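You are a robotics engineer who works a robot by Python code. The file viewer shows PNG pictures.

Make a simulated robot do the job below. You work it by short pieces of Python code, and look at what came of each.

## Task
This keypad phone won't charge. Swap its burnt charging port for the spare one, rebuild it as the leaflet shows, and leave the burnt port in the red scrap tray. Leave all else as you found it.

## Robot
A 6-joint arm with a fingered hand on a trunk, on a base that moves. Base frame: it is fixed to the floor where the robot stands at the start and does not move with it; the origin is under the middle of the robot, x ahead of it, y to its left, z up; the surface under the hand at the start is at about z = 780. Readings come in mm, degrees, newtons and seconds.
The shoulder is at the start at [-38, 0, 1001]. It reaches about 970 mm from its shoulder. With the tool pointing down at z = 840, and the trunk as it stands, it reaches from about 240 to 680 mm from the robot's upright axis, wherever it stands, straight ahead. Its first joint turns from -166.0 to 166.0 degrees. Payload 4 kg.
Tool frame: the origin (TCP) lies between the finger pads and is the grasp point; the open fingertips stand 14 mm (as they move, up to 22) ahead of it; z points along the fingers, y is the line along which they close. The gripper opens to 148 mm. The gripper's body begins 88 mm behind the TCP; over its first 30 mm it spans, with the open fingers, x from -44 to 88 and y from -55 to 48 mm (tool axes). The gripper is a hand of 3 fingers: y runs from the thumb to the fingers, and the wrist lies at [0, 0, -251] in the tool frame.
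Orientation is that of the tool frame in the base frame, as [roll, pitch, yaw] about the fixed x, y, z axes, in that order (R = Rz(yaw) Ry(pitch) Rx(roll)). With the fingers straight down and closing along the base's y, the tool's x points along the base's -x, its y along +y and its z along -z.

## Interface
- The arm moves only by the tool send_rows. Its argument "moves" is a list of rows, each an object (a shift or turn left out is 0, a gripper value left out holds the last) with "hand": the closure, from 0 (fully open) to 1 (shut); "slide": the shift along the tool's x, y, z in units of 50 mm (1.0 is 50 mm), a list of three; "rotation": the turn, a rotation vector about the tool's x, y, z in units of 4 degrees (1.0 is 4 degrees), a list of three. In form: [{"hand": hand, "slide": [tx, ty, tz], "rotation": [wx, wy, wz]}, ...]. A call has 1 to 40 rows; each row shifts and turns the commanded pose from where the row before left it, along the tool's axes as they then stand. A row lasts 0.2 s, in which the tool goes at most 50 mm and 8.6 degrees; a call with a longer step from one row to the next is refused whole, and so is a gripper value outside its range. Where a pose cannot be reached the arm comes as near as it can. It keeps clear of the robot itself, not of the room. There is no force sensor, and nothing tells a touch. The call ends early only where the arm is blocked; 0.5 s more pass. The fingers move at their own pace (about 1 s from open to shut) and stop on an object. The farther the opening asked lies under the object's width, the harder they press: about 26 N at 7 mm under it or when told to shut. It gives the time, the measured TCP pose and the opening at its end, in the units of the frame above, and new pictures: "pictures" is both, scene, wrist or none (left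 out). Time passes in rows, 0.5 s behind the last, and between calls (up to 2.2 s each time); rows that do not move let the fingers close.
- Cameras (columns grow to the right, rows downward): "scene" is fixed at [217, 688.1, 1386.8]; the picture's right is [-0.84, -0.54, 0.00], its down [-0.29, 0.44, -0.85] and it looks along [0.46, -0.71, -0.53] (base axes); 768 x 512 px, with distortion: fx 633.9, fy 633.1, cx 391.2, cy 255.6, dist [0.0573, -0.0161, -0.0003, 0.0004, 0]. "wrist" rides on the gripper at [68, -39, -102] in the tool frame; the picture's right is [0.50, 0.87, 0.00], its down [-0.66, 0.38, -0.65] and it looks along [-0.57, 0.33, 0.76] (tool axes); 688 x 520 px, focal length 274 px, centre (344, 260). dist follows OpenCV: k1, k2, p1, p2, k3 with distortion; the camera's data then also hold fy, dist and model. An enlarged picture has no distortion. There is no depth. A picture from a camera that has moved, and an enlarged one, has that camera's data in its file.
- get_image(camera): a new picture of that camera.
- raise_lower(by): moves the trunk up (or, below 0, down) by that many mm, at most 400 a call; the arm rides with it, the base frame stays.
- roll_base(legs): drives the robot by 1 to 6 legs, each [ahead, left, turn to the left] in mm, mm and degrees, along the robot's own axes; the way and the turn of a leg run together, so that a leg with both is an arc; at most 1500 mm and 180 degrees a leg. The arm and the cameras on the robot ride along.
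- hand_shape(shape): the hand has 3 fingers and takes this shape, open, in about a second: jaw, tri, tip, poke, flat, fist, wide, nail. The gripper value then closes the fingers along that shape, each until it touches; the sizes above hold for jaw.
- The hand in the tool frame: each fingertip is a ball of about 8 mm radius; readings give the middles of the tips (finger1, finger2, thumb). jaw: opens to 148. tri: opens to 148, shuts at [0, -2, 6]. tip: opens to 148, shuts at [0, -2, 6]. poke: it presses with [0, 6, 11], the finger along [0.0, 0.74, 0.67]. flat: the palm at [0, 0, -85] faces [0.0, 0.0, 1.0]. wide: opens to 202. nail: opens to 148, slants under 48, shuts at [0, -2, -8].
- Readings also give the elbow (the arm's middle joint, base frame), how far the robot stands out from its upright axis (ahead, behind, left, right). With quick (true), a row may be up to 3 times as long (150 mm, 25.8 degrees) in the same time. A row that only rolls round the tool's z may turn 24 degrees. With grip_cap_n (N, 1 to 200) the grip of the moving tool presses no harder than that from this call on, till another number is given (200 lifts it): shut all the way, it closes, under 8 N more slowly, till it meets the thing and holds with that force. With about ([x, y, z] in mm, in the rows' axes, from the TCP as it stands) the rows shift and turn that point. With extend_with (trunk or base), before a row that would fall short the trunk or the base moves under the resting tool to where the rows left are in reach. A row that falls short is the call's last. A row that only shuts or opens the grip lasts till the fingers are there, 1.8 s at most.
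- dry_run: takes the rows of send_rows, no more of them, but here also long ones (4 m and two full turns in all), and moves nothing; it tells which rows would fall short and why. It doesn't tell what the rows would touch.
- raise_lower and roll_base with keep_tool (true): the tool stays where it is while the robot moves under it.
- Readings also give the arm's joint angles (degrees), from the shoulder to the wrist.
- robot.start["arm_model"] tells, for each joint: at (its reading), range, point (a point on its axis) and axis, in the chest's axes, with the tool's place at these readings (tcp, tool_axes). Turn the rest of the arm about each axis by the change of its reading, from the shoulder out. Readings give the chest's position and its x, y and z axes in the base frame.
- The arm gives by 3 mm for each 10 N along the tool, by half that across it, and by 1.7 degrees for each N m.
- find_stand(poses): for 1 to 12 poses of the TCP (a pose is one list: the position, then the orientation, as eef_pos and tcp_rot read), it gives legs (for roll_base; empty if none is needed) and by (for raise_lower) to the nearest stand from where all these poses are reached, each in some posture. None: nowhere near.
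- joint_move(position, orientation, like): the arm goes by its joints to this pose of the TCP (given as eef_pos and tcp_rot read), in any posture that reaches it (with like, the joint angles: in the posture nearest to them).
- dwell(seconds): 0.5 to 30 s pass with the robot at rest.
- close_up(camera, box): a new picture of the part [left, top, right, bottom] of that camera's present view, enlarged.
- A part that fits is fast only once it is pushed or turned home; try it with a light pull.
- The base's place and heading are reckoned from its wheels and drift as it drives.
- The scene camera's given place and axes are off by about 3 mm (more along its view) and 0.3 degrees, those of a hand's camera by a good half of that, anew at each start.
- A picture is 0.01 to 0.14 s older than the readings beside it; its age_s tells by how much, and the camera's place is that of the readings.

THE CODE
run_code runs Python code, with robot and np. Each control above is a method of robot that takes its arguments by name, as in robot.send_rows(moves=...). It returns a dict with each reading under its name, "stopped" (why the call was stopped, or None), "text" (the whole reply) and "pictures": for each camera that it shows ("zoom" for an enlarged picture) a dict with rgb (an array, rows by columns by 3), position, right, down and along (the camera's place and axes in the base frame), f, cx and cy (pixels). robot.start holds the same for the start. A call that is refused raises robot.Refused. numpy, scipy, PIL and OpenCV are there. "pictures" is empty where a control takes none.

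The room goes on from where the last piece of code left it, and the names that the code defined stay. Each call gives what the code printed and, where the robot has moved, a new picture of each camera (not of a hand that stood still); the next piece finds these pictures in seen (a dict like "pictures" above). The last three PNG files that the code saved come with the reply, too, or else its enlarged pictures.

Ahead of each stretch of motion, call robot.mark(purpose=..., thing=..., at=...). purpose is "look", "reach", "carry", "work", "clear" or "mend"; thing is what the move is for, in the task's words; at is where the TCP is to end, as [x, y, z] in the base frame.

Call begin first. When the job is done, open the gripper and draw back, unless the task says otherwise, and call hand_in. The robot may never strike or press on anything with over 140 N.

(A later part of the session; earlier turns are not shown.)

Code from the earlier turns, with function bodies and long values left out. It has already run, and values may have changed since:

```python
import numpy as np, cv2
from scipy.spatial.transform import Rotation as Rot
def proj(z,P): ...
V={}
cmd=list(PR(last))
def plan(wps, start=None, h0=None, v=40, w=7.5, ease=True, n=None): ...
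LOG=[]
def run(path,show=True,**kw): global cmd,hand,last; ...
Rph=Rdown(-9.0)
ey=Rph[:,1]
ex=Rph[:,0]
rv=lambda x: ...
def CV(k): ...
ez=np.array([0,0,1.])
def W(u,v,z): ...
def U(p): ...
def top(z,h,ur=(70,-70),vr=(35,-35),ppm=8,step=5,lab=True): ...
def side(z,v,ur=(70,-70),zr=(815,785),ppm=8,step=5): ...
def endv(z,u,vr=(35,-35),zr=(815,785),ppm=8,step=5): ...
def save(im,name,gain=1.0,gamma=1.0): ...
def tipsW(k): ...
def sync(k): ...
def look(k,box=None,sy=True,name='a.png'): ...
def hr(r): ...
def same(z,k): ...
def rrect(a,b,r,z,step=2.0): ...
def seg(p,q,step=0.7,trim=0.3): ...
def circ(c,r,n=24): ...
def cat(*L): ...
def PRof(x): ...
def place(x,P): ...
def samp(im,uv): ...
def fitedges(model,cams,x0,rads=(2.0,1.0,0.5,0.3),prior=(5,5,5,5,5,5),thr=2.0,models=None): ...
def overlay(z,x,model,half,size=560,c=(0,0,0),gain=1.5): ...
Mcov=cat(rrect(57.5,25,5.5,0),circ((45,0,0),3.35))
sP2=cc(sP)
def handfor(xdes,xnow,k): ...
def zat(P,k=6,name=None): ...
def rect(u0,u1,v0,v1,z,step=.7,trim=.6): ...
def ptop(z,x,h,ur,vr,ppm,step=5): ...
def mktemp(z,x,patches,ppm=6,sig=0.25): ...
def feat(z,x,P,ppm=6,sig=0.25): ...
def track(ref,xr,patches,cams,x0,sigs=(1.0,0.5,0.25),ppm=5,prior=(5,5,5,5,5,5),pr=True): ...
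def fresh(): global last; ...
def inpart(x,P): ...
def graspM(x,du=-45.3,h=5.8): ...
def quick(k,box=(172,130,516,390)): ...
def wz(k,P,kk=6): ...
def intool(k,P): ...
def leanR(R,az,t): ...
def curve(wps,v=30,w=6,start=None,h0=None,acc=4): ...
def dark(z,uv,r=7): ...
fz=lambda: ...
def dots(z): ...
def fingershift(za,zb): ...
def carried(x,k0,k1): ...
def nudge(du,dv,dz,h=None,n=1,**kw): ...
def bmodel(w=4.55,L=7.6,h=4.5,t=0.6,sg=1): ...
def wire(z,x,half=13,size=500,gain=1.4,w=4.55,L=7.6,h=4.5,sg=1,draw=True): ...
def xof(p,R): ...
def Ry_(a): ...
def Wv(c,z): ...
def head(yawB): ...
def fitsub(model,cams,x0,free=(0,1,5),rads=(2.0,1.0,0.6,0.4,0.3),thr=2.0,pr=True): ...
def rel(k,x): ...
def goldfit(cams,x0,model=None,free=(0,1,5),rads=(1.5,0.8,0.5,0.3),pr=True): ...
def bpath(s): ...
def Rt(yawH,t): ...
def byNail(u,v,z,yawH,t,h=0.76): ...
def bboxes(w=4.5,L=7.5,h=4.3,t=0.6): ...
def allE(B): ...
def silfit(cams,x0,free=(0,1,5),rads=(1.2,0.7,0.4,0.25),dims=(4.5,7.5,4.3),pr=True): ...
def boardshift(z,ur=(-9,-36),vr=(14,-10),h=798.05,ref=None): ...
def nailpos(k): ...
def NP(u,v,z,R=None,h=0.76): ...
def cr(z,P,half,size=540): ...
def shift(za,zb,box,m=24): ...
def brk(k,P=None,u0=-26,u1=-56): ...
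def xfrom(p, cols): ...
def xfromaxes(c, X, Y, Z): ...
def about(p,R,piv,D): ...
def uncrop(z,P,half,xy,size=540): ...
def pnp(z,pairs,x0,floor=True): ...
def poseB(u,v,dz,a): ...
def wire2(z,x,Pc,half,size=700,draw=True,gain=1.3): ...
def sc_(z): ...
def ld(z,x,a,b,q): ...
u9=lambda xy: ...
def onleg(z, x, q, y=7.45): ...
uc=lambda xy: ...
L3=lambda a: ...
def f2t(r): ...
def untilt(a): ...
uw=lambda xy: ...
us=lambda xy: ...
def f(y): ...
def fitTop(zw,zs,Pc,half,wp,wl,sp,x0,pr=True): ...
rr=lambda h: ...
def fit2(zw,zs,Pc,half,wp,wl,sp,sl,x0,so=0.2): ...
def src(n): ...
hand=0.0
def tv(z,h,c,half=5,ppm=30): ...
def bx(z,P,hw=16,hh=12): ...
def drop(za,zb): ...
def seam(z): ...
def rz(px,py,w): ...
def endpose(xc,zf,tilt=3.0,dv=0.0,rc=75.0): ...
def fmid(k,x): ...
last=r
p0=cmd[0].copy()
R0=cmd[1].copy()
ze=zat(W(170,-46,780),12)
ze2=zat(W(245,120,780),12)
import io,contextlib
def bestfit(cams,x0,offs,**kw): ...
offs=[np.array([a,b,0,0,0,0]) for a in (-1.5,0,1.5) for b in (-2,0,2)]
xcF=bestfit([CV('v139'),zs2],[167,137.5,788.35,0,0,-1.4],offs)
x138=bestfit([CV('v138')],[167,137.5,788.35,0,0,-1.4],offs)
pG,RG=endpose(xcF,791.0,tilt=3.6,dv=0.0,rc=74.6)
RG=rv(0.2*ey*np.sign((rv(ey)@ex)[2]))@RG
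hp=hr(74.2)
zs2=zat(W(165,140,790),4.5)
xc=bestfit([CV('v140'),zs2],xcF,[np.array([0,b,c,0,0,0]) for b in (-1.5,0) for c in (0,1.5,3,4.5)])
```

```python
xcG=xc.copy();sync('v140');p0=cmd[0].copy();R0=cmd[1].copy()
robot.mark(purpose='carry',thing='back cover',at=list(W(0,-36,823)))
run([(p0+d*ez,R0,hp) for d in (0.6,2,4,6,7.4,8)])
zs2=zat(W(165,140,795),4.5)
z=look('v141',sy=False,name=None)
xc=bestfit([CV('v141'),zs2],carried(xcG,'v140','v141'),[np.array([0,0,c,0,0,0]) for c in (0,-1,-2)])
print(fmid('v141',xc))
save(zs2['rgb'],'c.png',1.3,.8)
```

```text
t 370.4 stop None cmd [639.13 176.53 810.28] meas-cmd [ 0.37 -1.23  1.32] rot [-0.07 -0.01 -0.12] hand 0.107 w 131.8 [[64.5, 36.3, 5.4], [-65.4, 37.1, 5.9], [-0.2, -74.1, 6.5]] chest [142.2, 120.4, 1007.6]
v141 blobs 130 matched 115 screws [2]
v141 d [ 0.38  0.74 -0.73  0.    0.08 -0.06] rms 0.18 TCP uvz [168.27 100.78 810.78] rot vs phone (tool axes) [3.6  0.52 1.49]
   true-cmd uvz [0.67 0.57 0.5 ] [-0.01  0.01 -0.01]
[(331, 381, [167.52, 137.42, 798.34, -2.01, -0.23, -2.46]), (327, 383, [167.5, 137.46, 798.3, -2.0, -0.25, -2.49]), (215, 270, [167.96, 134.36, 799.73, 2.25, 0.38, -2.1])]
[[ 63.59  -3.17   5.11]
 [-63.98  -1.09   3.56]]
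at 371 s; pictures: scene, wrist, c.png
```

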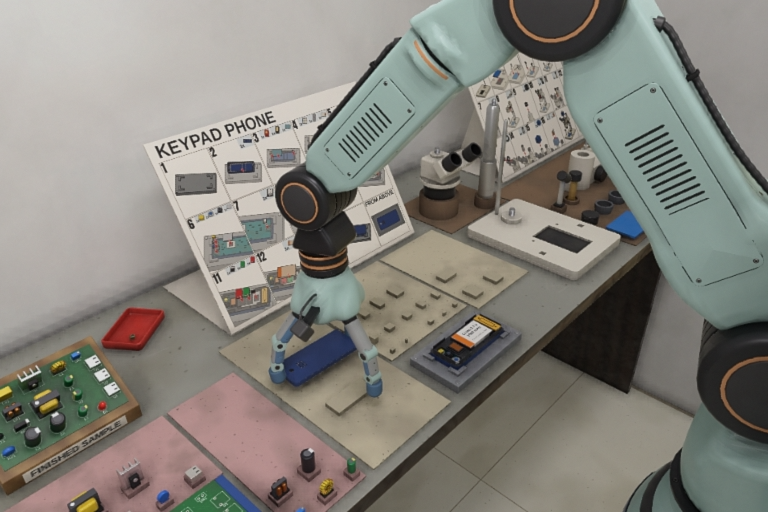

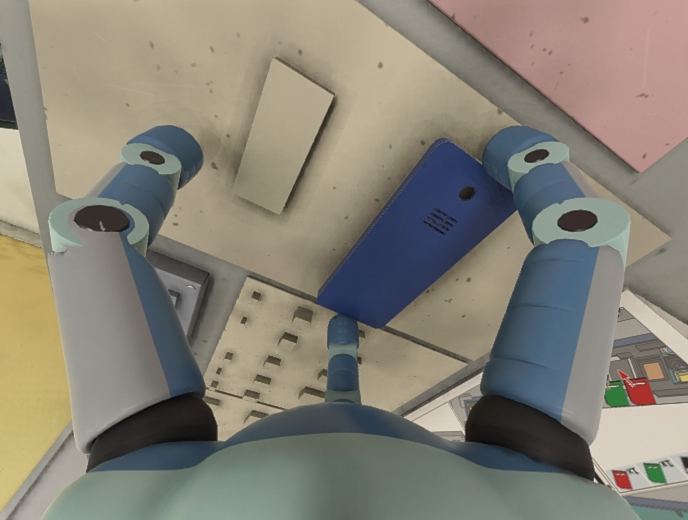

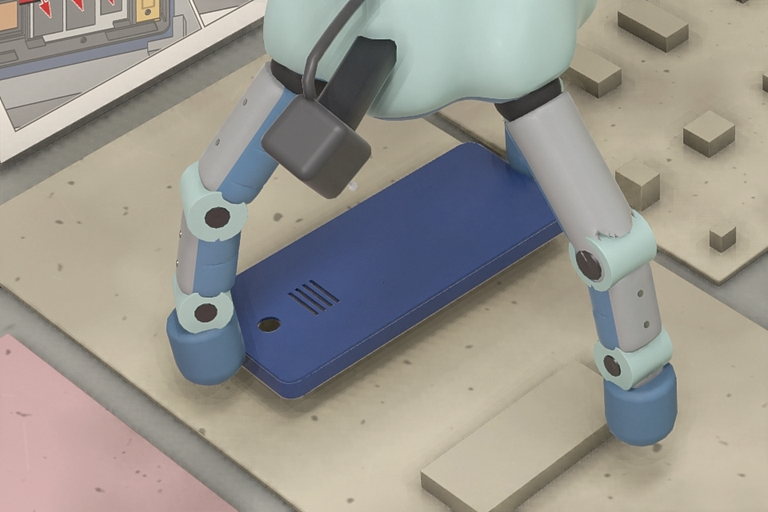

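```python
x0=carried(xcG,'v140','v141')
xc=bestfit([CV('v141'),zs2],x0,[np.array([0,0,c,a,0,0]) for c in (0,-0.7) for a in (-4,2,4,6)])
print(fmid('v141',xc))
for nm,P in (('hole',(45,0,0)),('grille',(28,0,0)),('near -u corner',(-54,-22,0)),('near +u corner',(54,-22,0)),('far -u corner',(-54,22,0))):
    u,v=proj(CV('v140'),place(xcG,P))[0];print(nm,shift(V['v140'],V['v141'],(int(u-45),int(v-45),int(u+45),int(v+45)),m=20))
save(np.hstack([V[k]['rgb'][480:1380,1200:2200] for k in ('v140','v141')]),'b.png',1.3,.8)
```

```text
[(368, 394, [167.81, 137.01, 799.68, 0.06, 0.28, -2.05]), (364, 395, [167.81, 137.01, 799.68, 0.05, 0.28, -2.05]), (364, 394, [167.82, 137.01, 799.69, 0.06, 0.29, -2.05])]
[[ 63.37  -2.48   3.14]
 [-64.23  -1.27   2.7 ]]
hole (0.25, 7.0, 0.84)
grille (0.75, 6.25, 0.91)
near -u corner (20.0, -20.0, 0.68)
near +u corner (0.0, 8.75, 0.97)
far -u corner (20.0, -20.0, 0.73)
at 371 s; pictures: b.png
```

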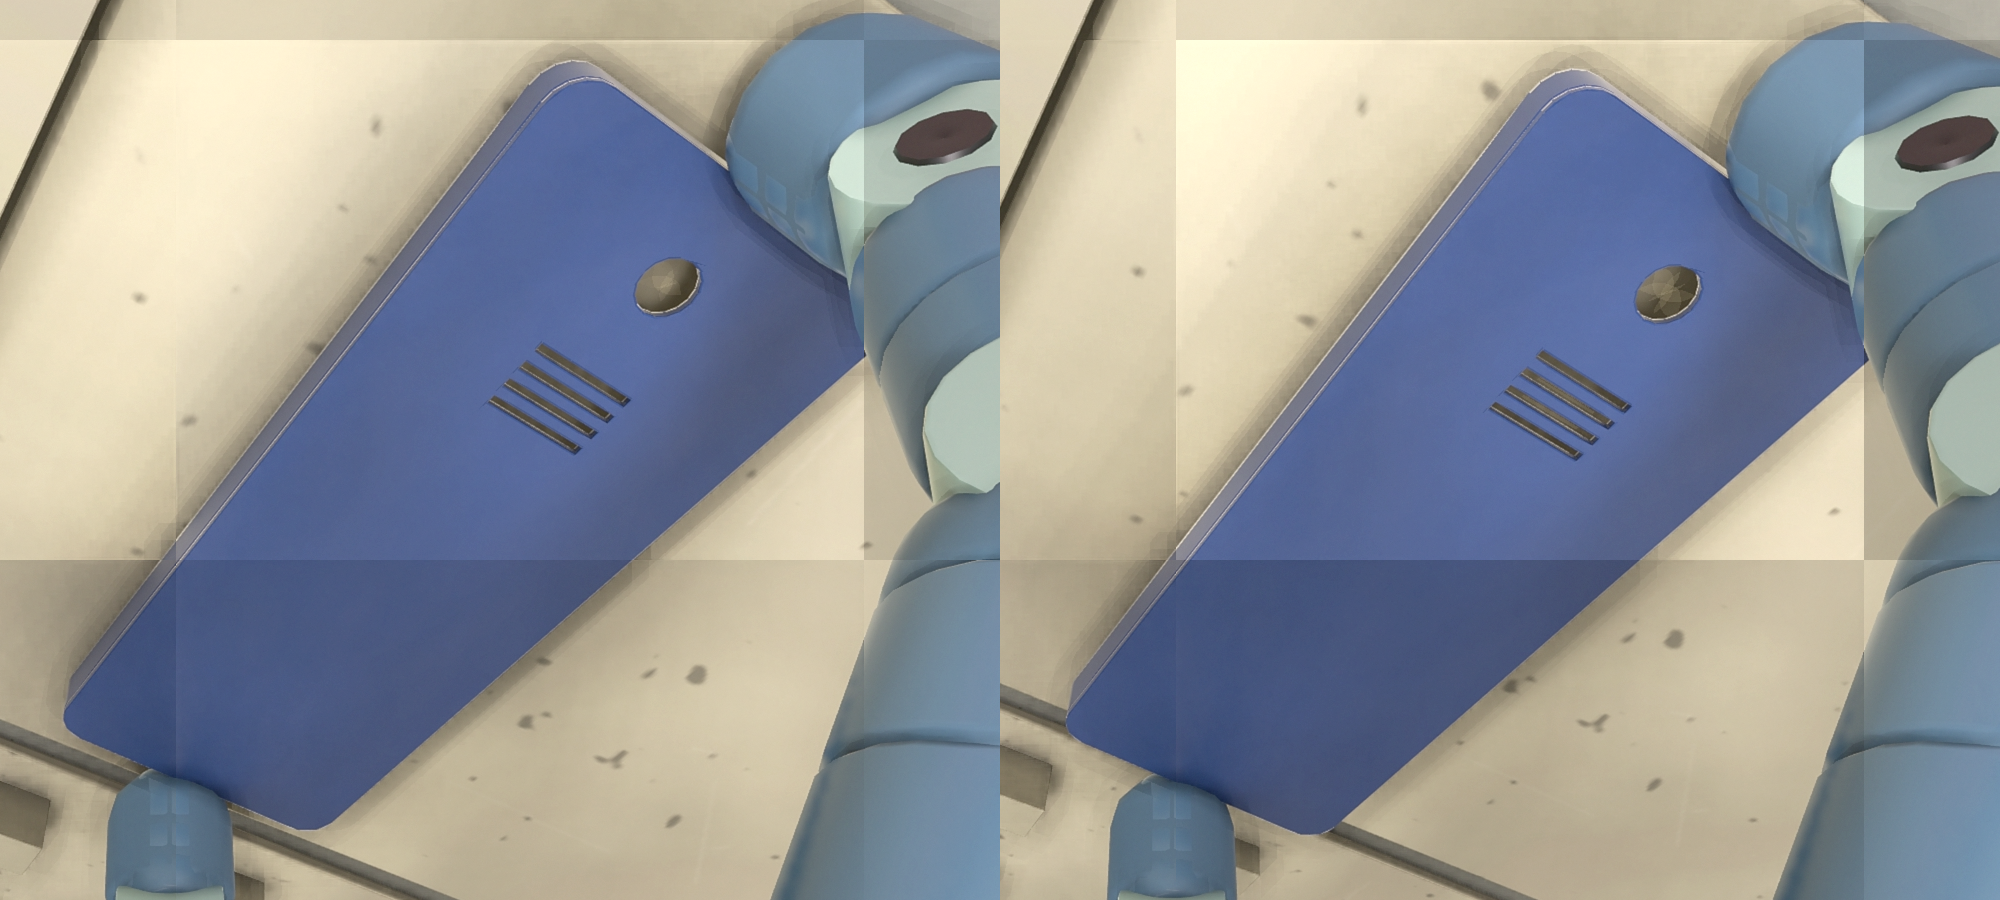

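```python
xcH=xc.copy();sync('v141');p0=cmd[0].copy();R0=cmd[1].copy()
xdes=np.array([0.1,0.1,817.6,0,0.1,0]);pM,RM=handfor(xdes,xcH,'v141');pM=pM+1.2*ex+0.8*ey-0.3*ez;print(U(pM))
a,b=U(p0),U(pM)
carry=curve([(W(a[0]-12,a[1]-10,a[2]+11),R0,hp,5),(W(*(a*0.66+b*0.34)[:2],b[2]+2),RM,hp,13),(pM+2*ez+22*ex+18*ey,RM,hp,17),(pM,RM,hp,8)],acc=4)
print(len(carry))
robot.mark(purpose='carry',thing='back cover',at=list(pM-8*ez))
run(carry)
zs=zat(W(0,0,808),5.5)
z=look('v142',sy=False,name=None)
xc=bestfit([CV('v142'),zs],carried(xcH,'v141','v142'),[np.array([0,0,c,a_,0,0]) for c in (0,-1) for a_ in (-3,0,3)])
print(fmid('v142',xc))
save(zs['rgb'],'c.png',1.3,.8)
```

```text
[  0.49 -35.33 828.36]
23
t 375.6 stop None cmd [477.7   34.27 828.36] meas-cmd [-2.5  -0.07  1.24] rot [-0.38  0.12 -0.18] hand 0.107 w 132.9 [[64.7, 37.1, 5.1], [-63.8, 37.1, 5.9], [-0.2, -74.1, 6.5]] chest [142.2, 120.4, 1007.6]
v142 blobs 128 matched 115 screws [0, 1]
v142 d [ 0.65 -0.12  0.25 -0.03 -0.04  0.05] rms 0.12 TCP uvz [ -0.23 -36.66 829.63] rot vs phone (tool axes) [ 3.61 -0.02 -0.41]
   true-cmd uvz [-0.72 -1.33  1.27] [ 0.07 -0.29  0.15]
[(321, 360, [1.38, -0.57, 817.13, -0.37, -0.6, -0.18]), (314, 361, [1.35, -0.52, 817.05, -0.4, -0.68, -0.25]), (314, 362, [1.35, -0.51, 817.05, -0.38, -0.68, -0.25])]
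[[ 62.39  -2.36   4.98]
 [-65.2   -1.05   3.65]]
at 376 s; pictures: scene, wrist, c.png
```

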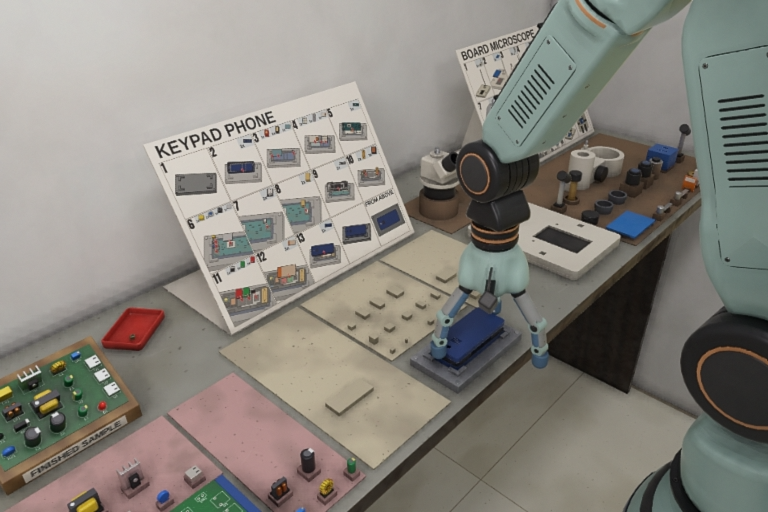

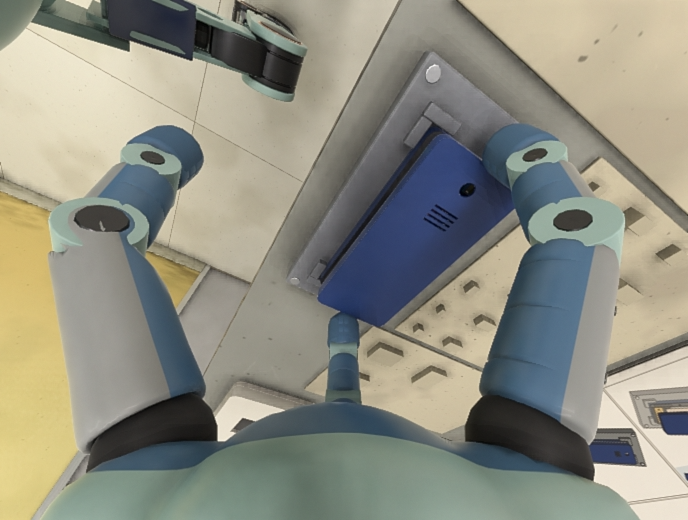

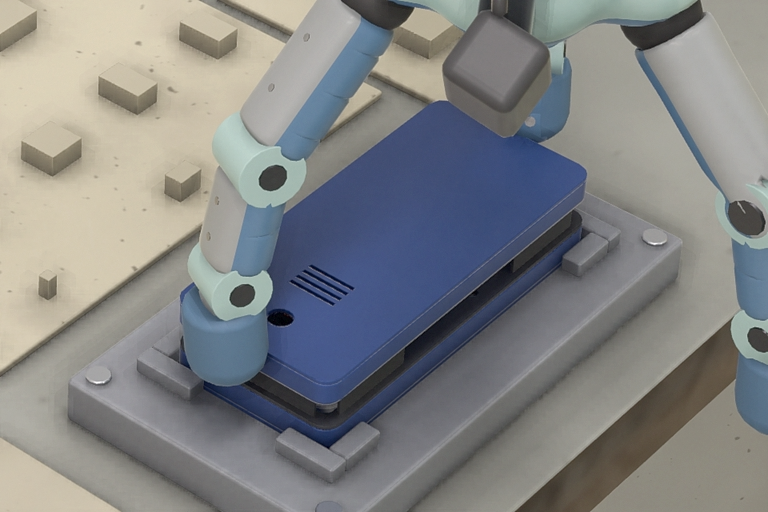

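```python
xref=bestfit([CV('v1'),sP2],[0,0,808.7,0,0,0],[np.zeros(6)])
xcI=xc.copy();sync('v142')
xdes=np.array([xref[0],xref[1],816.4,xcI[3]*0.5,0,xref[5]]);pM,RM=handfor(xdes,xcI,'v142');print(U(pM)-U(cmd[0]))
run(plan([(pM,RM,hp)],n=4,ease=True))
zs=zat(W(0,0,808),5.5)
z=look('v143',sy=False,name=None)
xc=bestfit([CV('v143'),zs],carried(xcI,'v142','v143'),[np.array([0,0,c,a_,0,0]) for c in (0,-1) for a_ in (-2,0,2)])
print(fmid('v143',xc))
save(np.vstack([top(zs,xc[2],(65,-65),(32,-32),8),top(CV('v143'),xc[2],(65,-65),(32,-32),8)]),'b.png',1.4,.75)
```

```text
[(396, 414, [0.15, 0.07, 808.54, -0.16, -0.12, -0.05])]
[-1.44  0.69 -0.63]
t 376.8 stop None cmd [476.71  32.25 829.  ] meas-cmd [0.99 1.15 0.8 ] rot [ 0.06 -0.3  -0.18] hand 0.107 w 131.3 [[64.3, 36.6, 6.0], [-64.8, 37.4, 5.7], [-0.2, -74.1, 6.5]] chest [142.2, 120.4, 1007.6]
v143 blobs 126 matched 110 screws [0, 1]
v143 d [-0.16 -0.07 -0.86 -0.03 -0.05  0.09] rms 0.14 TCP uvz [ -1.43 -36.55 828.61] rot vs phone (tool axes) [ 3.57  0.69 -0.44]
   true-cmd uvz [ 0.24 -0.58 -0.39] [-0.22  0.12  0.12]
[(302, 375, [-0.07, -1.22, 816.97, 0.24, 0.2, -0.09]), (297, 380, [-0.07, -1.2, 816.95, 0.25, 0.2, -0.08]), (297, 377, [-0.06, -1.2, 816.96, 0.27, 0.2, -0.08])]
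[[ 62.79  -1.54   4.05]
 [-64.8   -0.42   2.92]]
at 377 s; pictures: scene, wrist, b.png
```

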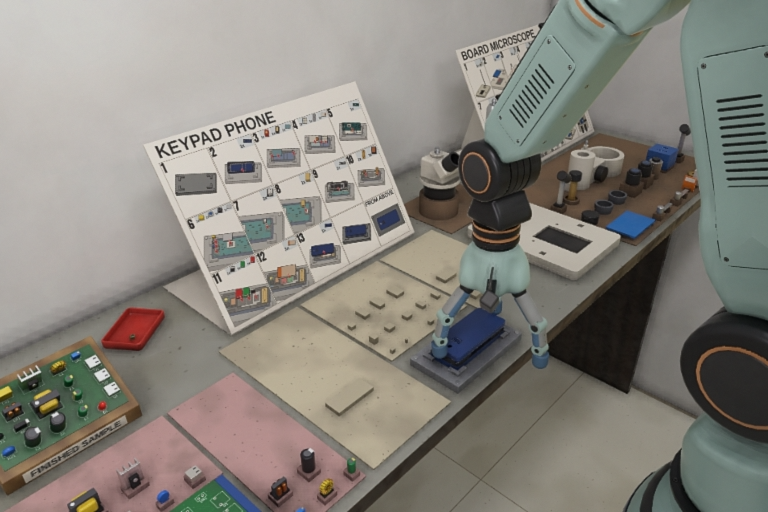

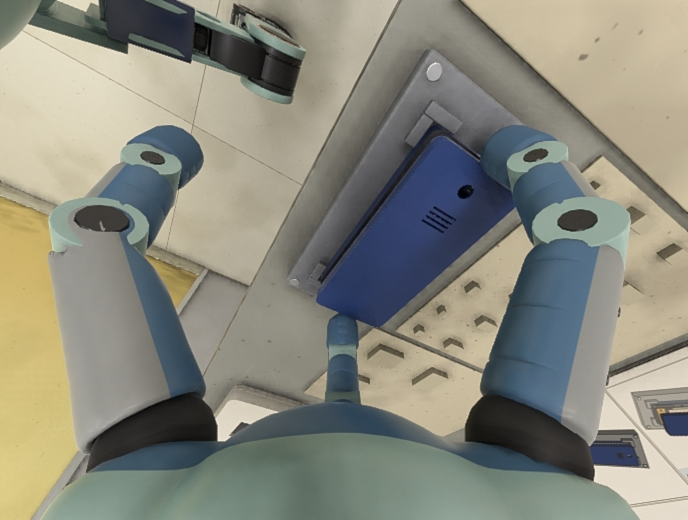

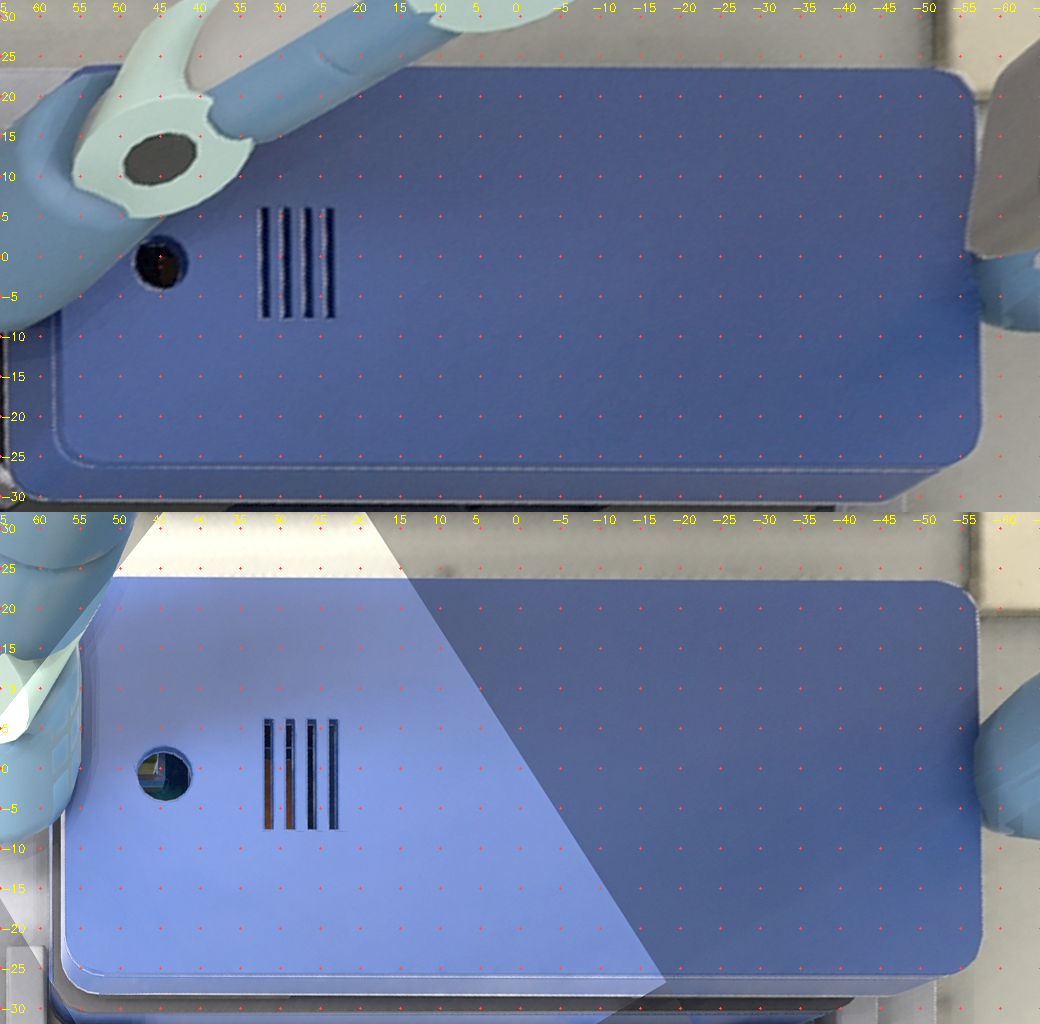

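```python
sync('v143');p0=cmd[0].copy();R0=cmd[1].copy();xcJ=xc.copy()
robot.mark(purpose='carry',thing='back cover',at=list(p0-6.3*ez))
run([(p0+a*ex+b*ey-c*ez,R0,hp) for a,b,c in ((0.2,0.5,0.1),(0.35,0.85,0.5),(0.35,0.85,1.6),(0.35,0.85,3),(0.35,0.85,4.4),(0.35,0.85,5.6),(0.35,0.85,6.3))])
zs=zat(W(0,0,805),5.5)
z=look('v144',sy=False,name=None)
xc=bestfit([CV('v144'),zs],carried(xcJ,'v143','v144'),[np.array([0,b,c,a_,0,0]) for b,c in ((0,0),(0.5,-0.8)) for a_ in (-2,0,2)])
print(fmid('v144',xc))
save(np.vstack([seam(zs),seam(sP2)]),'b.png',1.8,.7);save(zs['rgb'],'c.png',1.4,.8)
```

```text
t 378.7 stop None cmd [477.08  32.78 822.31] meas-cmd [0.52 1.62 1.09] rot [-0.12 -0.05 -0.05] hand 0.107 w 131.7 [[64.3, 36.6, 6.0], [-63.8, 37.2, 6.3], [-0.2, -74.1, 6.5]] chest [142.1, 120.5, 1007.6]
v144 blobs 115 matched 105 screws [0, 1]
v144 d [-1.68 -0.48 -0.87 -0.05  0.04 -0.  ] rms 0.18 TCP uvz [ -0.99 -35.45 822.12] rot vs phone (tool axes) [ 3.56  0.69 -0.43]
   true-cmd uvz [ 0.09  0.25 -0.19] [-0.01 -0.01  0.  ]
[(322, 371, [0.39, 0.34, 809.74, -0.19, -0.14, -0.03]), (321, 370, [0.38, 0.35, 809.73, -0.19, -0.13, -0.03]), (317, 371, [0.38, 0.35, 809.74, -0.19, -0.14, -0.03])]
[[ 62.75  -1.9    5.17]
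 [-64.83  -0.93   3.3 ]]
at 379 s; pictures: scene, wrist, b.png, c.png
```

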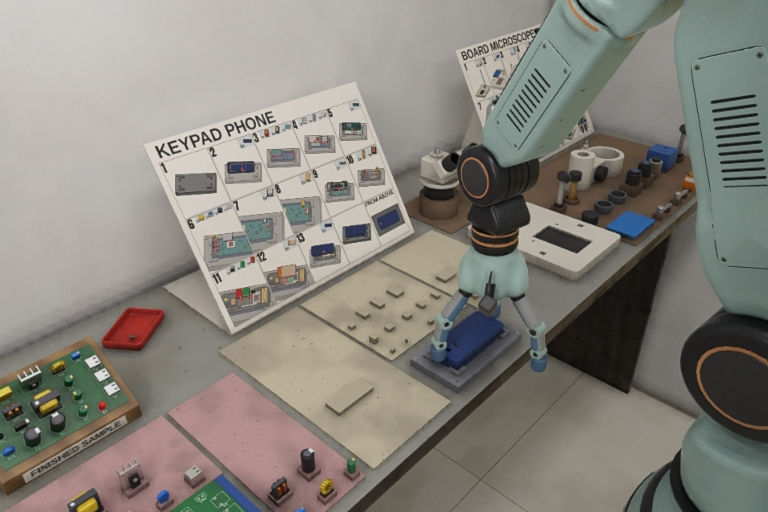

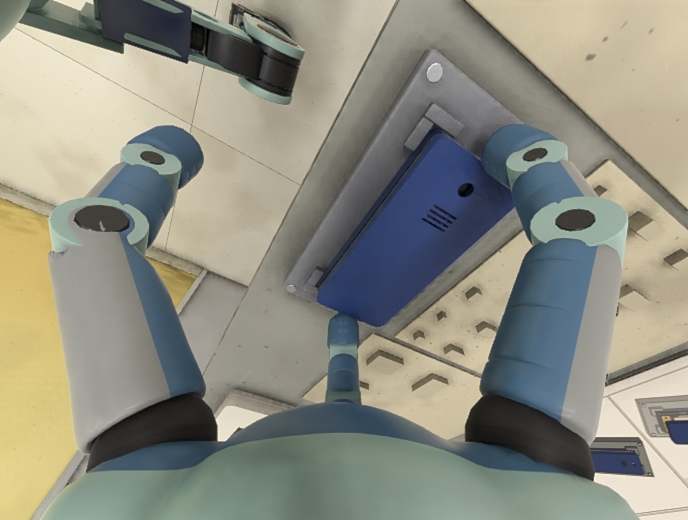

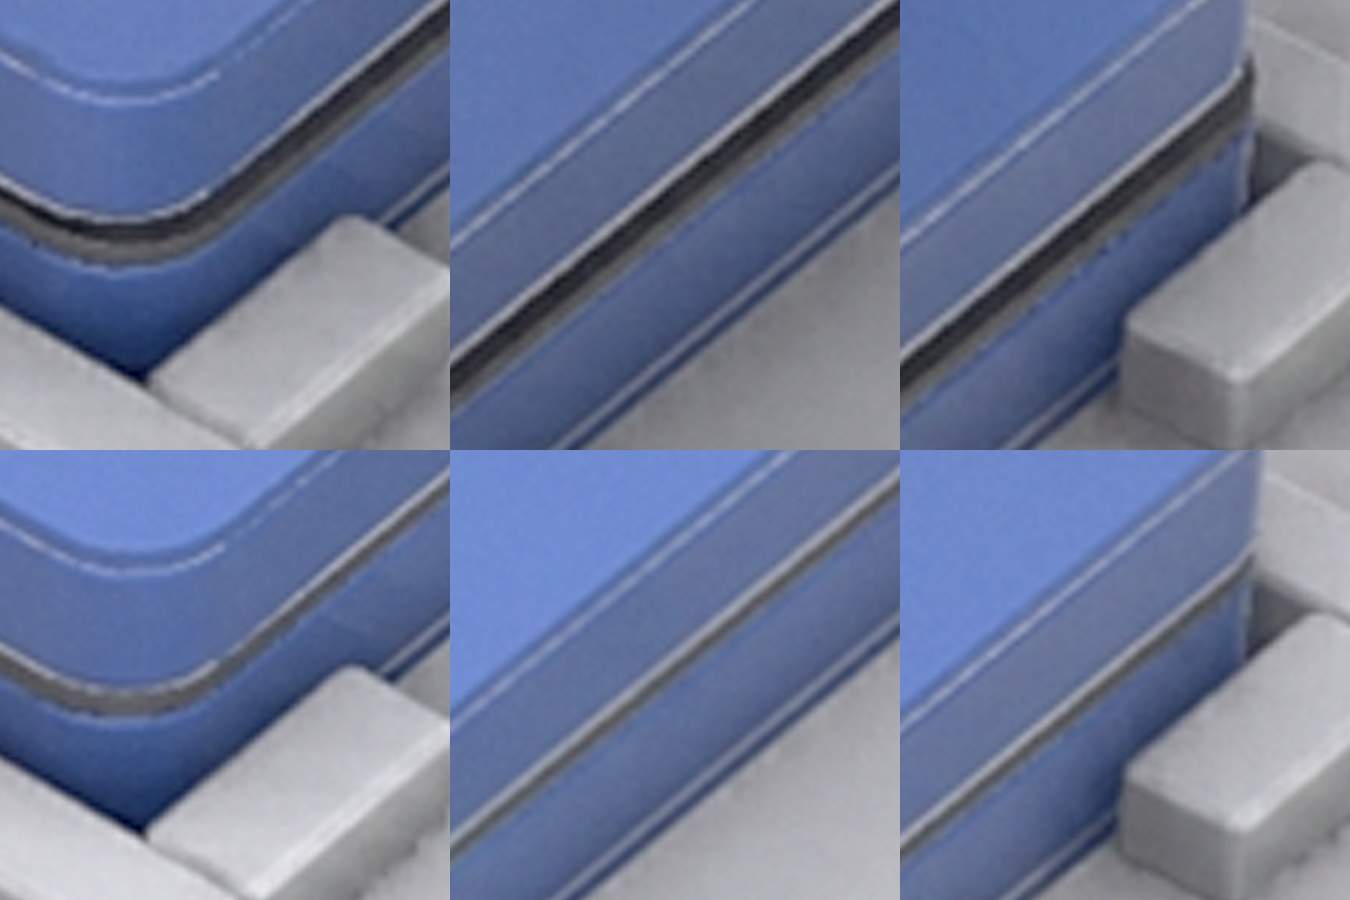

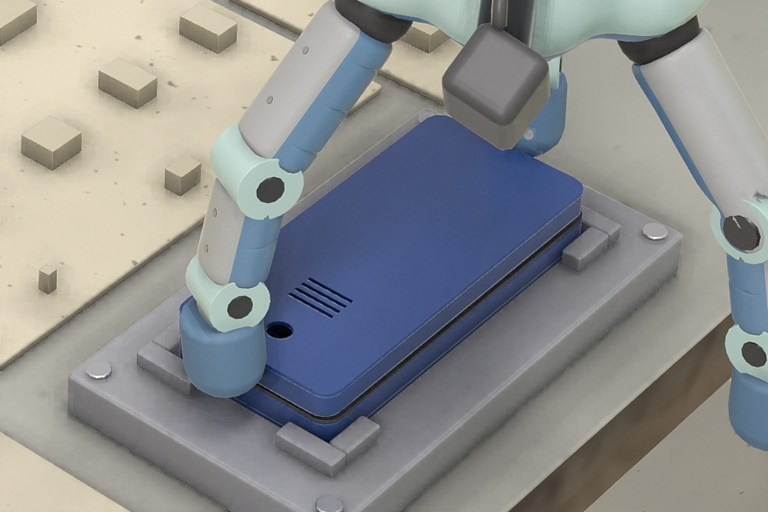

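```python
print(cmd, hand, hp)
print({k:v for k,v in last.items() if k not in ('pictures','text')})
print(hr(79), hr(75), hr(85))
```

```text
[array([477.08,  32.78, 822.31]), array([[ 0.16,  0.99, -0.06],
       [ 0.99, -0.16,  0.02],
       [ 0.01, -0.06, -1.  ]])] 0.10666666666666667 0.10666666666666667
{'stopped': None, 'clock': 378.7, 'eef_pos': [477.6, 34.4, 823.4], 'tcp_rot': [-176.5, -0.6, 80.8], 'grip_width': 131.7, 'shape': 'jaw', 'fingertips': [[64.3, 36.6, 6.0], [-63.8, 37.2, 6.3], [-0.2, -74.1, 6.5]], 'joint angles': [17.4, 3.5, 0.0, 136.0, 6.4, 33.5, -13.2], 'elbow': [301.3, 102.6, 1353.6], "joints allow a turn about the tool's z of": [180.0, -160.0], 'trunk travel left (down, up)': [-150.0, 167.0], 'robot x, y, heading': [208.8, 121.2, 0.4], 'stands out': [340.0, 316.0, 334.0, 260.0], 'chest position': [142.1, 120.5, 1007.6], 'chest axes': [[0.9806, 0.0035, -0.196], [-0.0036, 1.0, 0.0], [0.196, 0.0007, 0.9806]]}
0.04266666666666671 0.09600000000000004 -0.037333333333333295
at 379 s; pictures: none, as the robot has not moved
```

```python
sync('v144')
print(U(cmd[0]), np.degrees(Rot.from_matrix(Rph.T@cmd[1]).as_rotvec()))
z0=zat(W(0,0,815),3.0,'a.png')
print(U(cmd[0]+cmd[1]@np.array([64.3,36.6,6])),U(cmd[0]+cmd[1]@np.array([-64,37,6])),U(cmd[0]+cmd[1]@np.array([0,-74,6.5])))
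print(Rph)
for l in LOG[-60:]:
    print(U(l[0]).round(1), round(l[2],3), l[3]['clock'], l[3].get('shape'), l[3]['fingertips'])
```

```text
[ -0.99 -35.45 822.12] [ 3.56  0.69 -0.43]
[ 63.67   0.25 814.65] [-64.62   1.57 813.05] [  -1.5  -109.71  820.23]
[[ 0.17  0.99  0.  ]
 [ 0.99 -0.17  0.  ]
 [ 0.    0.   -1.  ]]
[-40.6   0.3 801.3] 0.91 204.2 nail [[12.1, 7.2, -8.4], [-11.3, 6.1, -9.4], [0.3, -15.0, -8.8]]
[-35.2   0.3 801. ] 0.91 205.9 nail [[12.1, 7.2, -8.4], [-12.2, 9.6, -7.9], [0.3, -15.0, -8.8]]
[-42.8  -0.3 800.9] 0.91 207.4 nail [[12.1, 7.2, -8.4], [-13.1, 7.7, -8.6], [0.3, -15.0, -8.8]]
[-34.2   0.3 800.9] 0.91 208.8 nail [[14.0, 8.3, -8.5], [-14.3, 8.1, -7.9], [0.3, -15.0, -8.8]]
[-37.    0.2 800.8] 0.94 211.1 nail [[9.9, 6.7, -8.0], [-9.0, 6.8, -8.3], [0.0, -12.6, -8.3]]
[-19.5   1.  801.3] 0.91 214.8 nail [[12.3, 7.4, -7.8], [-14.2, 7.3, -7.0], [0.1, -14.5, -7.3]]
[-20.6  -0.4 801.3] 1.0 218.8 nail [[8.5, 5.0, -8.2], [-7.7, 3.8, -8.4], [-0.1, -9.5, -7.4]]
[-31.1 -15.1 801.1] 1.0 221.6 nail [[7.7, 3.5, -8.3], [-7.8, 4.5, -8.5], [-0.1, -9.5, -7.4]]
[-31.5  -4.8 805.7] 0.957 223.1 nail [[9.7, 5.0, -8.0], [-10.6, 4.4, -7.8], [-0.4, -11.1, -7.8]]
[-31.5  -4.8 805.7] 1.0 224.2 nail [[8.6, 4.1, -7.3], [-8.0, 3.9, -8.7], [-0.3, -9.0, -8.6]]
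[-31.4  -4.9 807.3] 1.0 224.9 nail [[8.1, 4.0, -6.8], [-8.0, 3.9, -8.7], [-0.3, -9.0, -8.6]]
[-44.6 -14.3 807.1] 1.0 227.8 nail [[8.2, 3.9, -8.0], [-7.2, 3.7, -6.6], [-0.3, -9.0, -8.6]]
[-45.7 -16.2 806.5] 1.0 229.7 nail [[8.2, 3.9, -8.0], [-8.2, 4.5, -7.6], [-0.3, -9.0, -8.6]]
[-45.8 -15.9 805. ] 1.0 230.7 nail [[8.2, 3.9, -8.0], [-8.2, 4.5, -7.6], [-0.3, -9.0, -8.6]]
[-44.9 -15.5 805.6] 0.965 231.6 nail [[9.4, 4.4, -8.3], [-9.8, 5.0, -8.4], [-0.1, -9.7, -7.4]]
[-44.2 -17.  804.8] 0.965 232.9 nail [[9.8, 4.6, -9.2], [-9.8, 5.0, -8.4], [-0.1, -9.7, -7.4]]
[-43.2 -16.1 805.1] 0.965 234.5 nail [[8.9, 5.3, -8.1], [-9.8, 5.0, -8.4], [-0.1, -9.7, -7.4]]
[-42.8 -14.9 805.2] 0.965 235.8 nail [[9.7, 5.7, -8.2], [-9.8, 5.0, -8.4], [-0.1, -9.7, -7.4]]
[-38.9  -5.1 806.7] 0.895 238.8 nail [[12.3, 8.1, -7.7], [-14.6, 7.7, -9.0], [-0.3, -16.2, -7.7]]
[-39.    2.6 806.3] 0.895 241.0 nail [[12.3, 8.1, -7.7], [-14.6, 7.7, -9.0], [-0.3, -16.2, -7.7]]
[-47.6   0.  806.6] 1.0 242.9 nail [[6.1, 2.8, -8.8], [-4.4, 3.6, -8.5], [-0.8, -5.8, -8.9]]
[-47.6  -0.4 802.8] 1.0 244.4 nail [[6.1, 2.8, -8.8], [-4.4, 3.6, -8.5], [-0.8, -5.8, -8.9]]
[-47.6  -0.4 800.4] 1.0 245.3 nail [[6.1, 2.8, -8.8], [-4.4, 3.6, -8.5], [-0.8, -5.8, -8.9]]
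[-47.6  -0.4 809.9] 0.82 247.0 nail [[17.8, 10.8, -8.0], [-18.1, 10.1, -7.8], [0.7, -20.9, -8.0]]
[143.8  55.9 832.1] 0.0 252.5 nail [[71.5, 41.2, 6.8], [-70.5, 41.5, 6.1], [-0.1, -82.8, 6.0]]
[143.8  55.9 804.1] 0.536 255.2 jaw [[37.4, 20.9, 6.2], [-37.3, 20.7, 5.6], [0.2, -48.2, 6.3]]
[143.7  55.9 800.1] 1.0 261.5 jaw [[30.3, 16.5, 5.0], [-28.8, 15.4, 5.3], [0.2, -31.9, 4.8]]
[143.8  56.3 801.3] 1.0 274.8 jaw [[30.3, 16.5, 5.0], [-30.3, 15.4, 5.6], [0.2, -31.9, 4.8]]
[140.5  55.7 801. ] 0.563 282.5 jaw [[34.8, 19.9, 6.2], [-34.0, 21.3, 6.1], [0.4, -39.7, 5.8]]
[140.5  55.7 801. ] 1.0 285.2 jaw [[30.2, 17.2, 6.4], [-30.3, 17.3, 5.6], [0.0, -15.1, 6.1]]
[141.2  56.  814. ] 1.0 286.7 jaw [[30.2, 17.2, 6.4], [-29.0, 17.1, 6.1], [0.5, -15.3, 4.9]]
[-47.9   1.  819.9] 1.0 291.2 jaw [[30.0, 16.2, 6.2], [-28.7, 17.0, 5.2], [0.5, -15.3, 4.9]]
[-47.6   0.8 815.8] 1.0 292.5 jaw [[28.9, 16.6, 6.2], [-28.9, 15.0, 5.6], [-0.3, -14.3, 5.1]]
[-48.1   0.9 814.3] 1.0 293.7 jaw [[28.9, 16.6, 6.2], [-28.9, 15.0, 5.6], [-0.3, -14.3, 5.1]]
[ 28.5  -2.  832. ] 1.0 299.2 jaw [[6.2, 3.3, 5.0], [-4.1, 2.1, 6.4], [0.6, -5.2, 4.7]]
[ 29.  -2. 822.] 1.0 300.9 jaw [[6.2, 3.3, 5.0], [-4.1, 2.1, 6.4], [0.6, -5.2, 4.7]]
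[ 29.   -2.5 819.6] 1.0 302.0 jaw [[6.2, 3.3, 5.0], [-4.1, 2.1, 6.4], [0.6, -5.2, 4.7]]
[ 29.   -2.5 818.4] 1.0 302.5 jaw [[6.2, 3.3, 5.0], [-4.1, 2.1, 6.4], [0.6, -5.2, 4.7]]
[ 45.  14. 842.] 0.6 305.0 jaw [[31.3, 19.6, 5.7], [-32.0, 18.6, 5.6], [0.2, -36.4, 5.4]]
[164.4 160.  808. ] 0.469 308.2 jaw [[40.5, 23.9, 6.2], [-41.6, 23.2, 5.6], [-0.2, -47.4, 6.7]]
[164.7 159.8 799. ] 1.0 311.0 jaw [[30.7, 19.7, 5.9], [-30.4, 18.1, 6.3], [0.0, -43.1, 7.2]]
[164.7 160.8 807.2] 1.0 312.5 jaw [[25.8, 15.4, 6.3], [-19.4, 11.8, 5.8], [0.1, -38.5, 6.4]]
[167.6 107.  809.9] 0.043 316.9 jaw [[68.9, 40.1, 6.6], [-67.6, 40.3, 6.2], [0.6, -78.8, 6.6]]
[167.7 106.5 799.5] 0.163 323.6 jaw [[63.5, 34.7, 6.5], [-63.9, 34.3, 5.7], [0.1, -70.5, 7.0]]
[168.1 107.1 796.6] 0.163 324.6 jaw [[63.8, 35.2, 6.8], [-63.9, 34.3, 5.7], [0.1, -70.5, 7.0]]
[168.1 107.1 803.1] 0.163 325.8 jaw [[63.0, 35.2, 6.0], [-63.9, 34.3, 5.7], [0.0, -71.2, 7.2]]
[168.1 107.1 803.9] 0.163 338.5 jaw [[63.7, 35.1, 5.1], [-63.9, 34.3, 5.7], [0.0, -71.2, 7.2]]
[168.1 107.1 797.4] 0.163 349.9 jaw [[63.9, 36.5, 5.6], [-63.9, 34.3, 5.7], [0.0, -71.2, 7.2]]
[168.1 107.1 797.4] 0.163 350.6 jaw [[64.0, 35.1, 5.9], [-63.9, 34.3, 5.7], [0.4, -71.6, 7.1]]
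[  0.4 -34.4 829.6] 0.163 355.4 jaw [[61.4, 35.3, 5.4], [-61.3, 35.2, 6.1], [0.1, -70.2, 6.0]]
[171.9 102.9 799.7] 0.043 359.5 jaw [[68.1, 39.4, 5.7], [-67.9, 38.4, 4.9], [0.0, -78.6, 5.5]]
[171.3 102.5 799.2] 0.163 361.4 jaw [[62.7, 35.2, 6.3], [-62.7, 35.0, 5.7], [0.3, -70.4, 6.9]]
[171.3 102.5 803.5] 0.163 363.7 jaw [[60.8, 33.4, 6.5], [-60.8, 34.1, 5.9], [-0.2, -70.6, 5.8]]
[166.7 100.9 804.7] 0.043 365.0 jaw [[68.7, 39.3, 5.9], [-67.5, 39.3, 5.8], [0.1, -78.5, 6.3]]
[168.  100.6 799.2] 0.107 366.7 jaw [[65.0, 37.5, 5.4], [-64.5, 35.9, 6.5], [-0.4, -72.2, 6.0]]
[168.  100.6 803.2] 0.107 369.0 jaw [[65.0, 37.5, 5.4], [-64.6, 37.1, 6.4], [-0.2, -74.1, 6.5]]
[167.6 100.2 810.3] 0.107 370.4 jaw [[64.5, 36.3, 5.4], [-65.4, 37.1, 5.9], [-0.2, -74.1, 6.5]]
[  0.5 -35.3 828.4] 0.107 375.6 jaw [[64.7, 37.1, 5.1], [-63.8, 37.1, 5.9], [-0.2, -74.1, 6.5]]
[ -1.7 -36.  829. ] 0.107 376.8 jaw [[64.3, 36.6, 6.0], [-64.8, 37.4, 5.7], [-0.2, -74.1, 6.5]]
[ -1.1 -35.7 822.3] 0.107 378.7 jaw [[64.3, 36.6, 6.0], [-63.8, 37.2, 6.3], [-0.2, -74.1, 6.5]]
at 379 s; pictures: a.png
```

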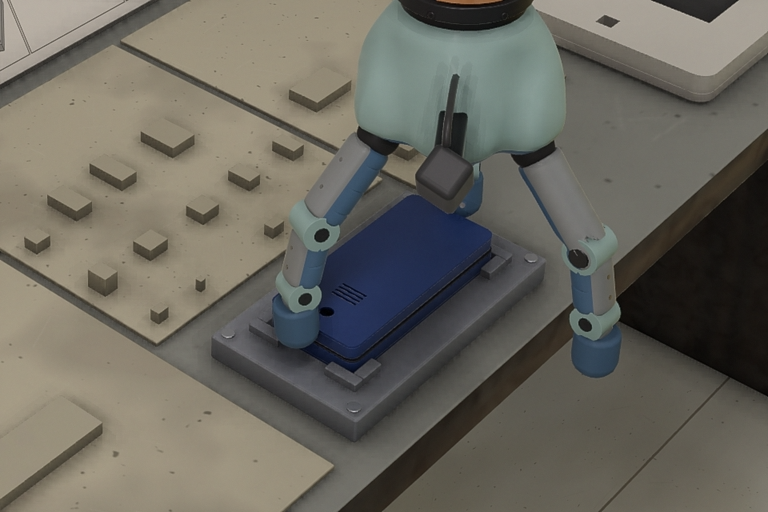

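```python
p0=cmd[0].copy();R0=cmd[1].copy()
robot.mark(purpose="clear",thing="back cover",at=(p0+np.array([0,0,14.])).tolist())
h1=hr(79)
r=run([(p0-0.3*ez,R0,h1),(p0-0.3*ez,R0,h1)],grip_cap_n=30)
zs=zat(W(0,0,805),5.5,'a.png')
save(np.vstack([seam(zs),seam(sP2)]),'b.png',1.8,.7)
```

```text
t 379.5 stop None cmd [477.34  32.83 821.82] meas-cmd [0.56 1.47 1.58] rot [-0.11 -0.04 -0.05] hand 0.043 w 142.2 [[68.5, 39.5, 6.0], [-67.7, 39.5, 5.9], [0.0, -79.8, 6.3]] chest [142.2, 120.5, 1007.6]
at 380 s; pictures: scene, wrist, a.png, b.png
```

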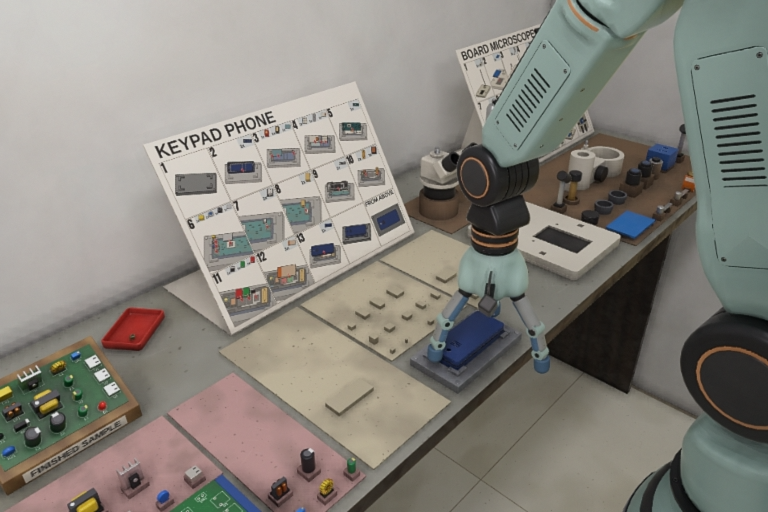

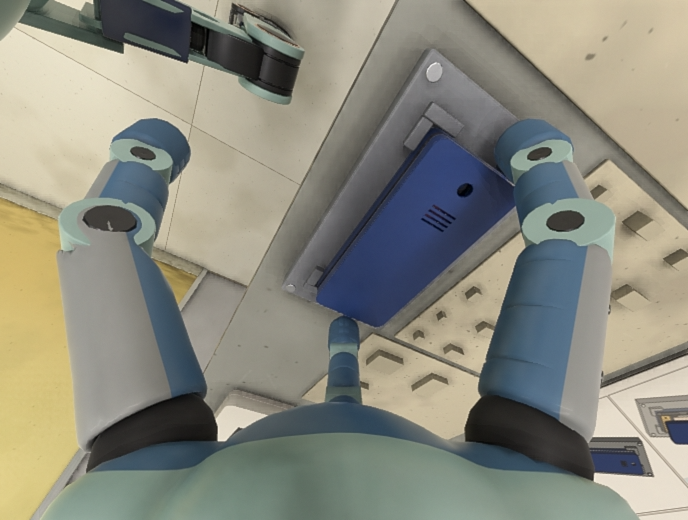

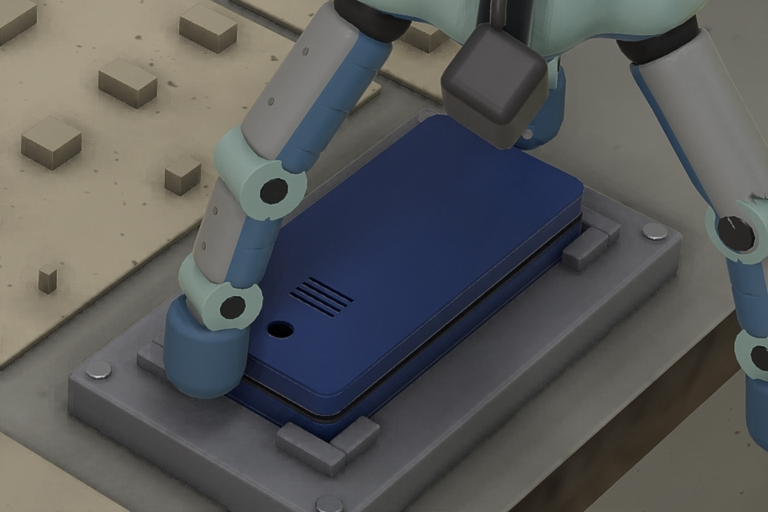

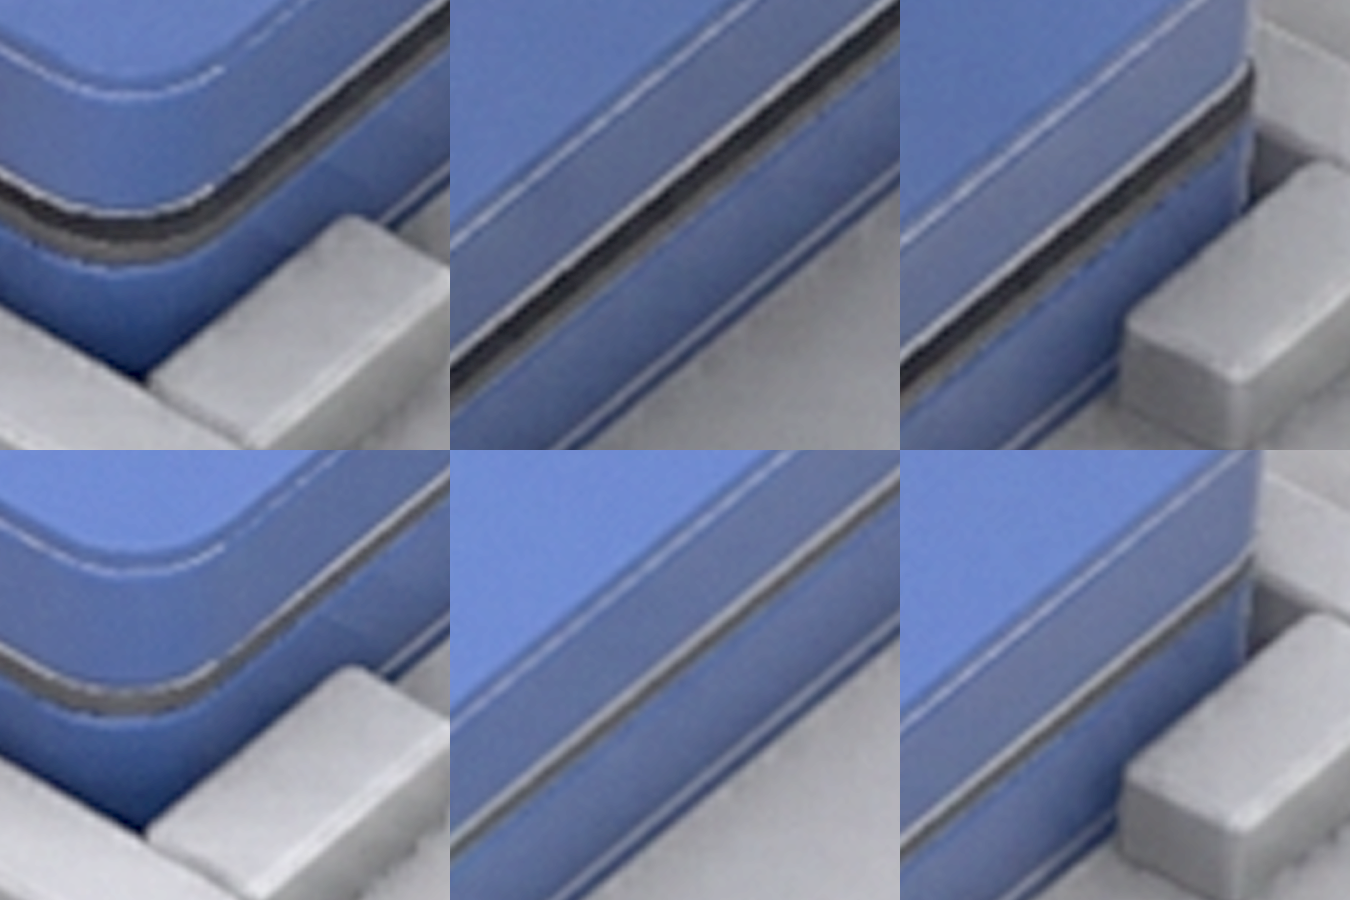

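```python
p0=cmd[0].copy();R0=cmd[1].copy()
pe=W(0,0,836)
robot.mark(purpose="reach",thing="back cover",at=W(0,0,832).tolist())
path=curve([(p0+9*ez,R0,h1,8),(W(-0.7,-32,838),R0,0.12,8),(W(-0.3,-16,840),Rph,0.55,6),(W(0,-3,838),Rph,0.92,5),(W(0,0,833),Rph,1.0,4)],acc=2)
for p,R,h in path: print(U(p).round(1),round(h,2))
r=run(path+[path[-1]]*2,grip_cap_n=30)
z=look('v145',sy=False)
zs=zat(W(0,0,812),5.0,'b.png')
```

```text
[ -1.  -35.4 824.6] 0.04
[ -1.  -35.4 829.8] 0.04
[ -0.7 -32.6 837.6] 0.11
[ -0.5 -27.6 839.1] 0.26
[ -0.4 -21.2 839.8] 0.41
[ -0.3 -15.3 840. ] 0.57
[ -0.1  -9.7 839.6] 0.71
[ -0.   -4.8 838.6] 0.85
[  0.   -1.8 836.9] 0.95
[  0.   -0.4 834.4] 0.98
[  0.   0. 833.] 1.0
t 382.6 stop None cmd [512.46  27.91 833.  ] meas-cmd [ 0.44 -0.41 -0.8 ] rot [-0.11  0.53 -0.14] hand 1.0 w 25.5 [[14.2, 8.5, 5.9], [-14.9, 9.4, 6.3], [0.1, -25.7, 5.8]] chest [142.2, 120.5, 1007.6]
v145 blobs 141 matched 132 screws [2]
v145 d [ 0.73 -1.42  0.37 -0.03 -0.    0.12] rms 0.16 TCP uvz [ -0.43  -0.03 832.9 ] rot vs phone (tool axes) [ 0.5  -0.18  0.11]
   true-cmd uvz [-0.43 -0.03 -0.1 ] [ 0.5  -0.18  0.11]
at 383 s; pictures: scene, wrist, a.png, b.png
```

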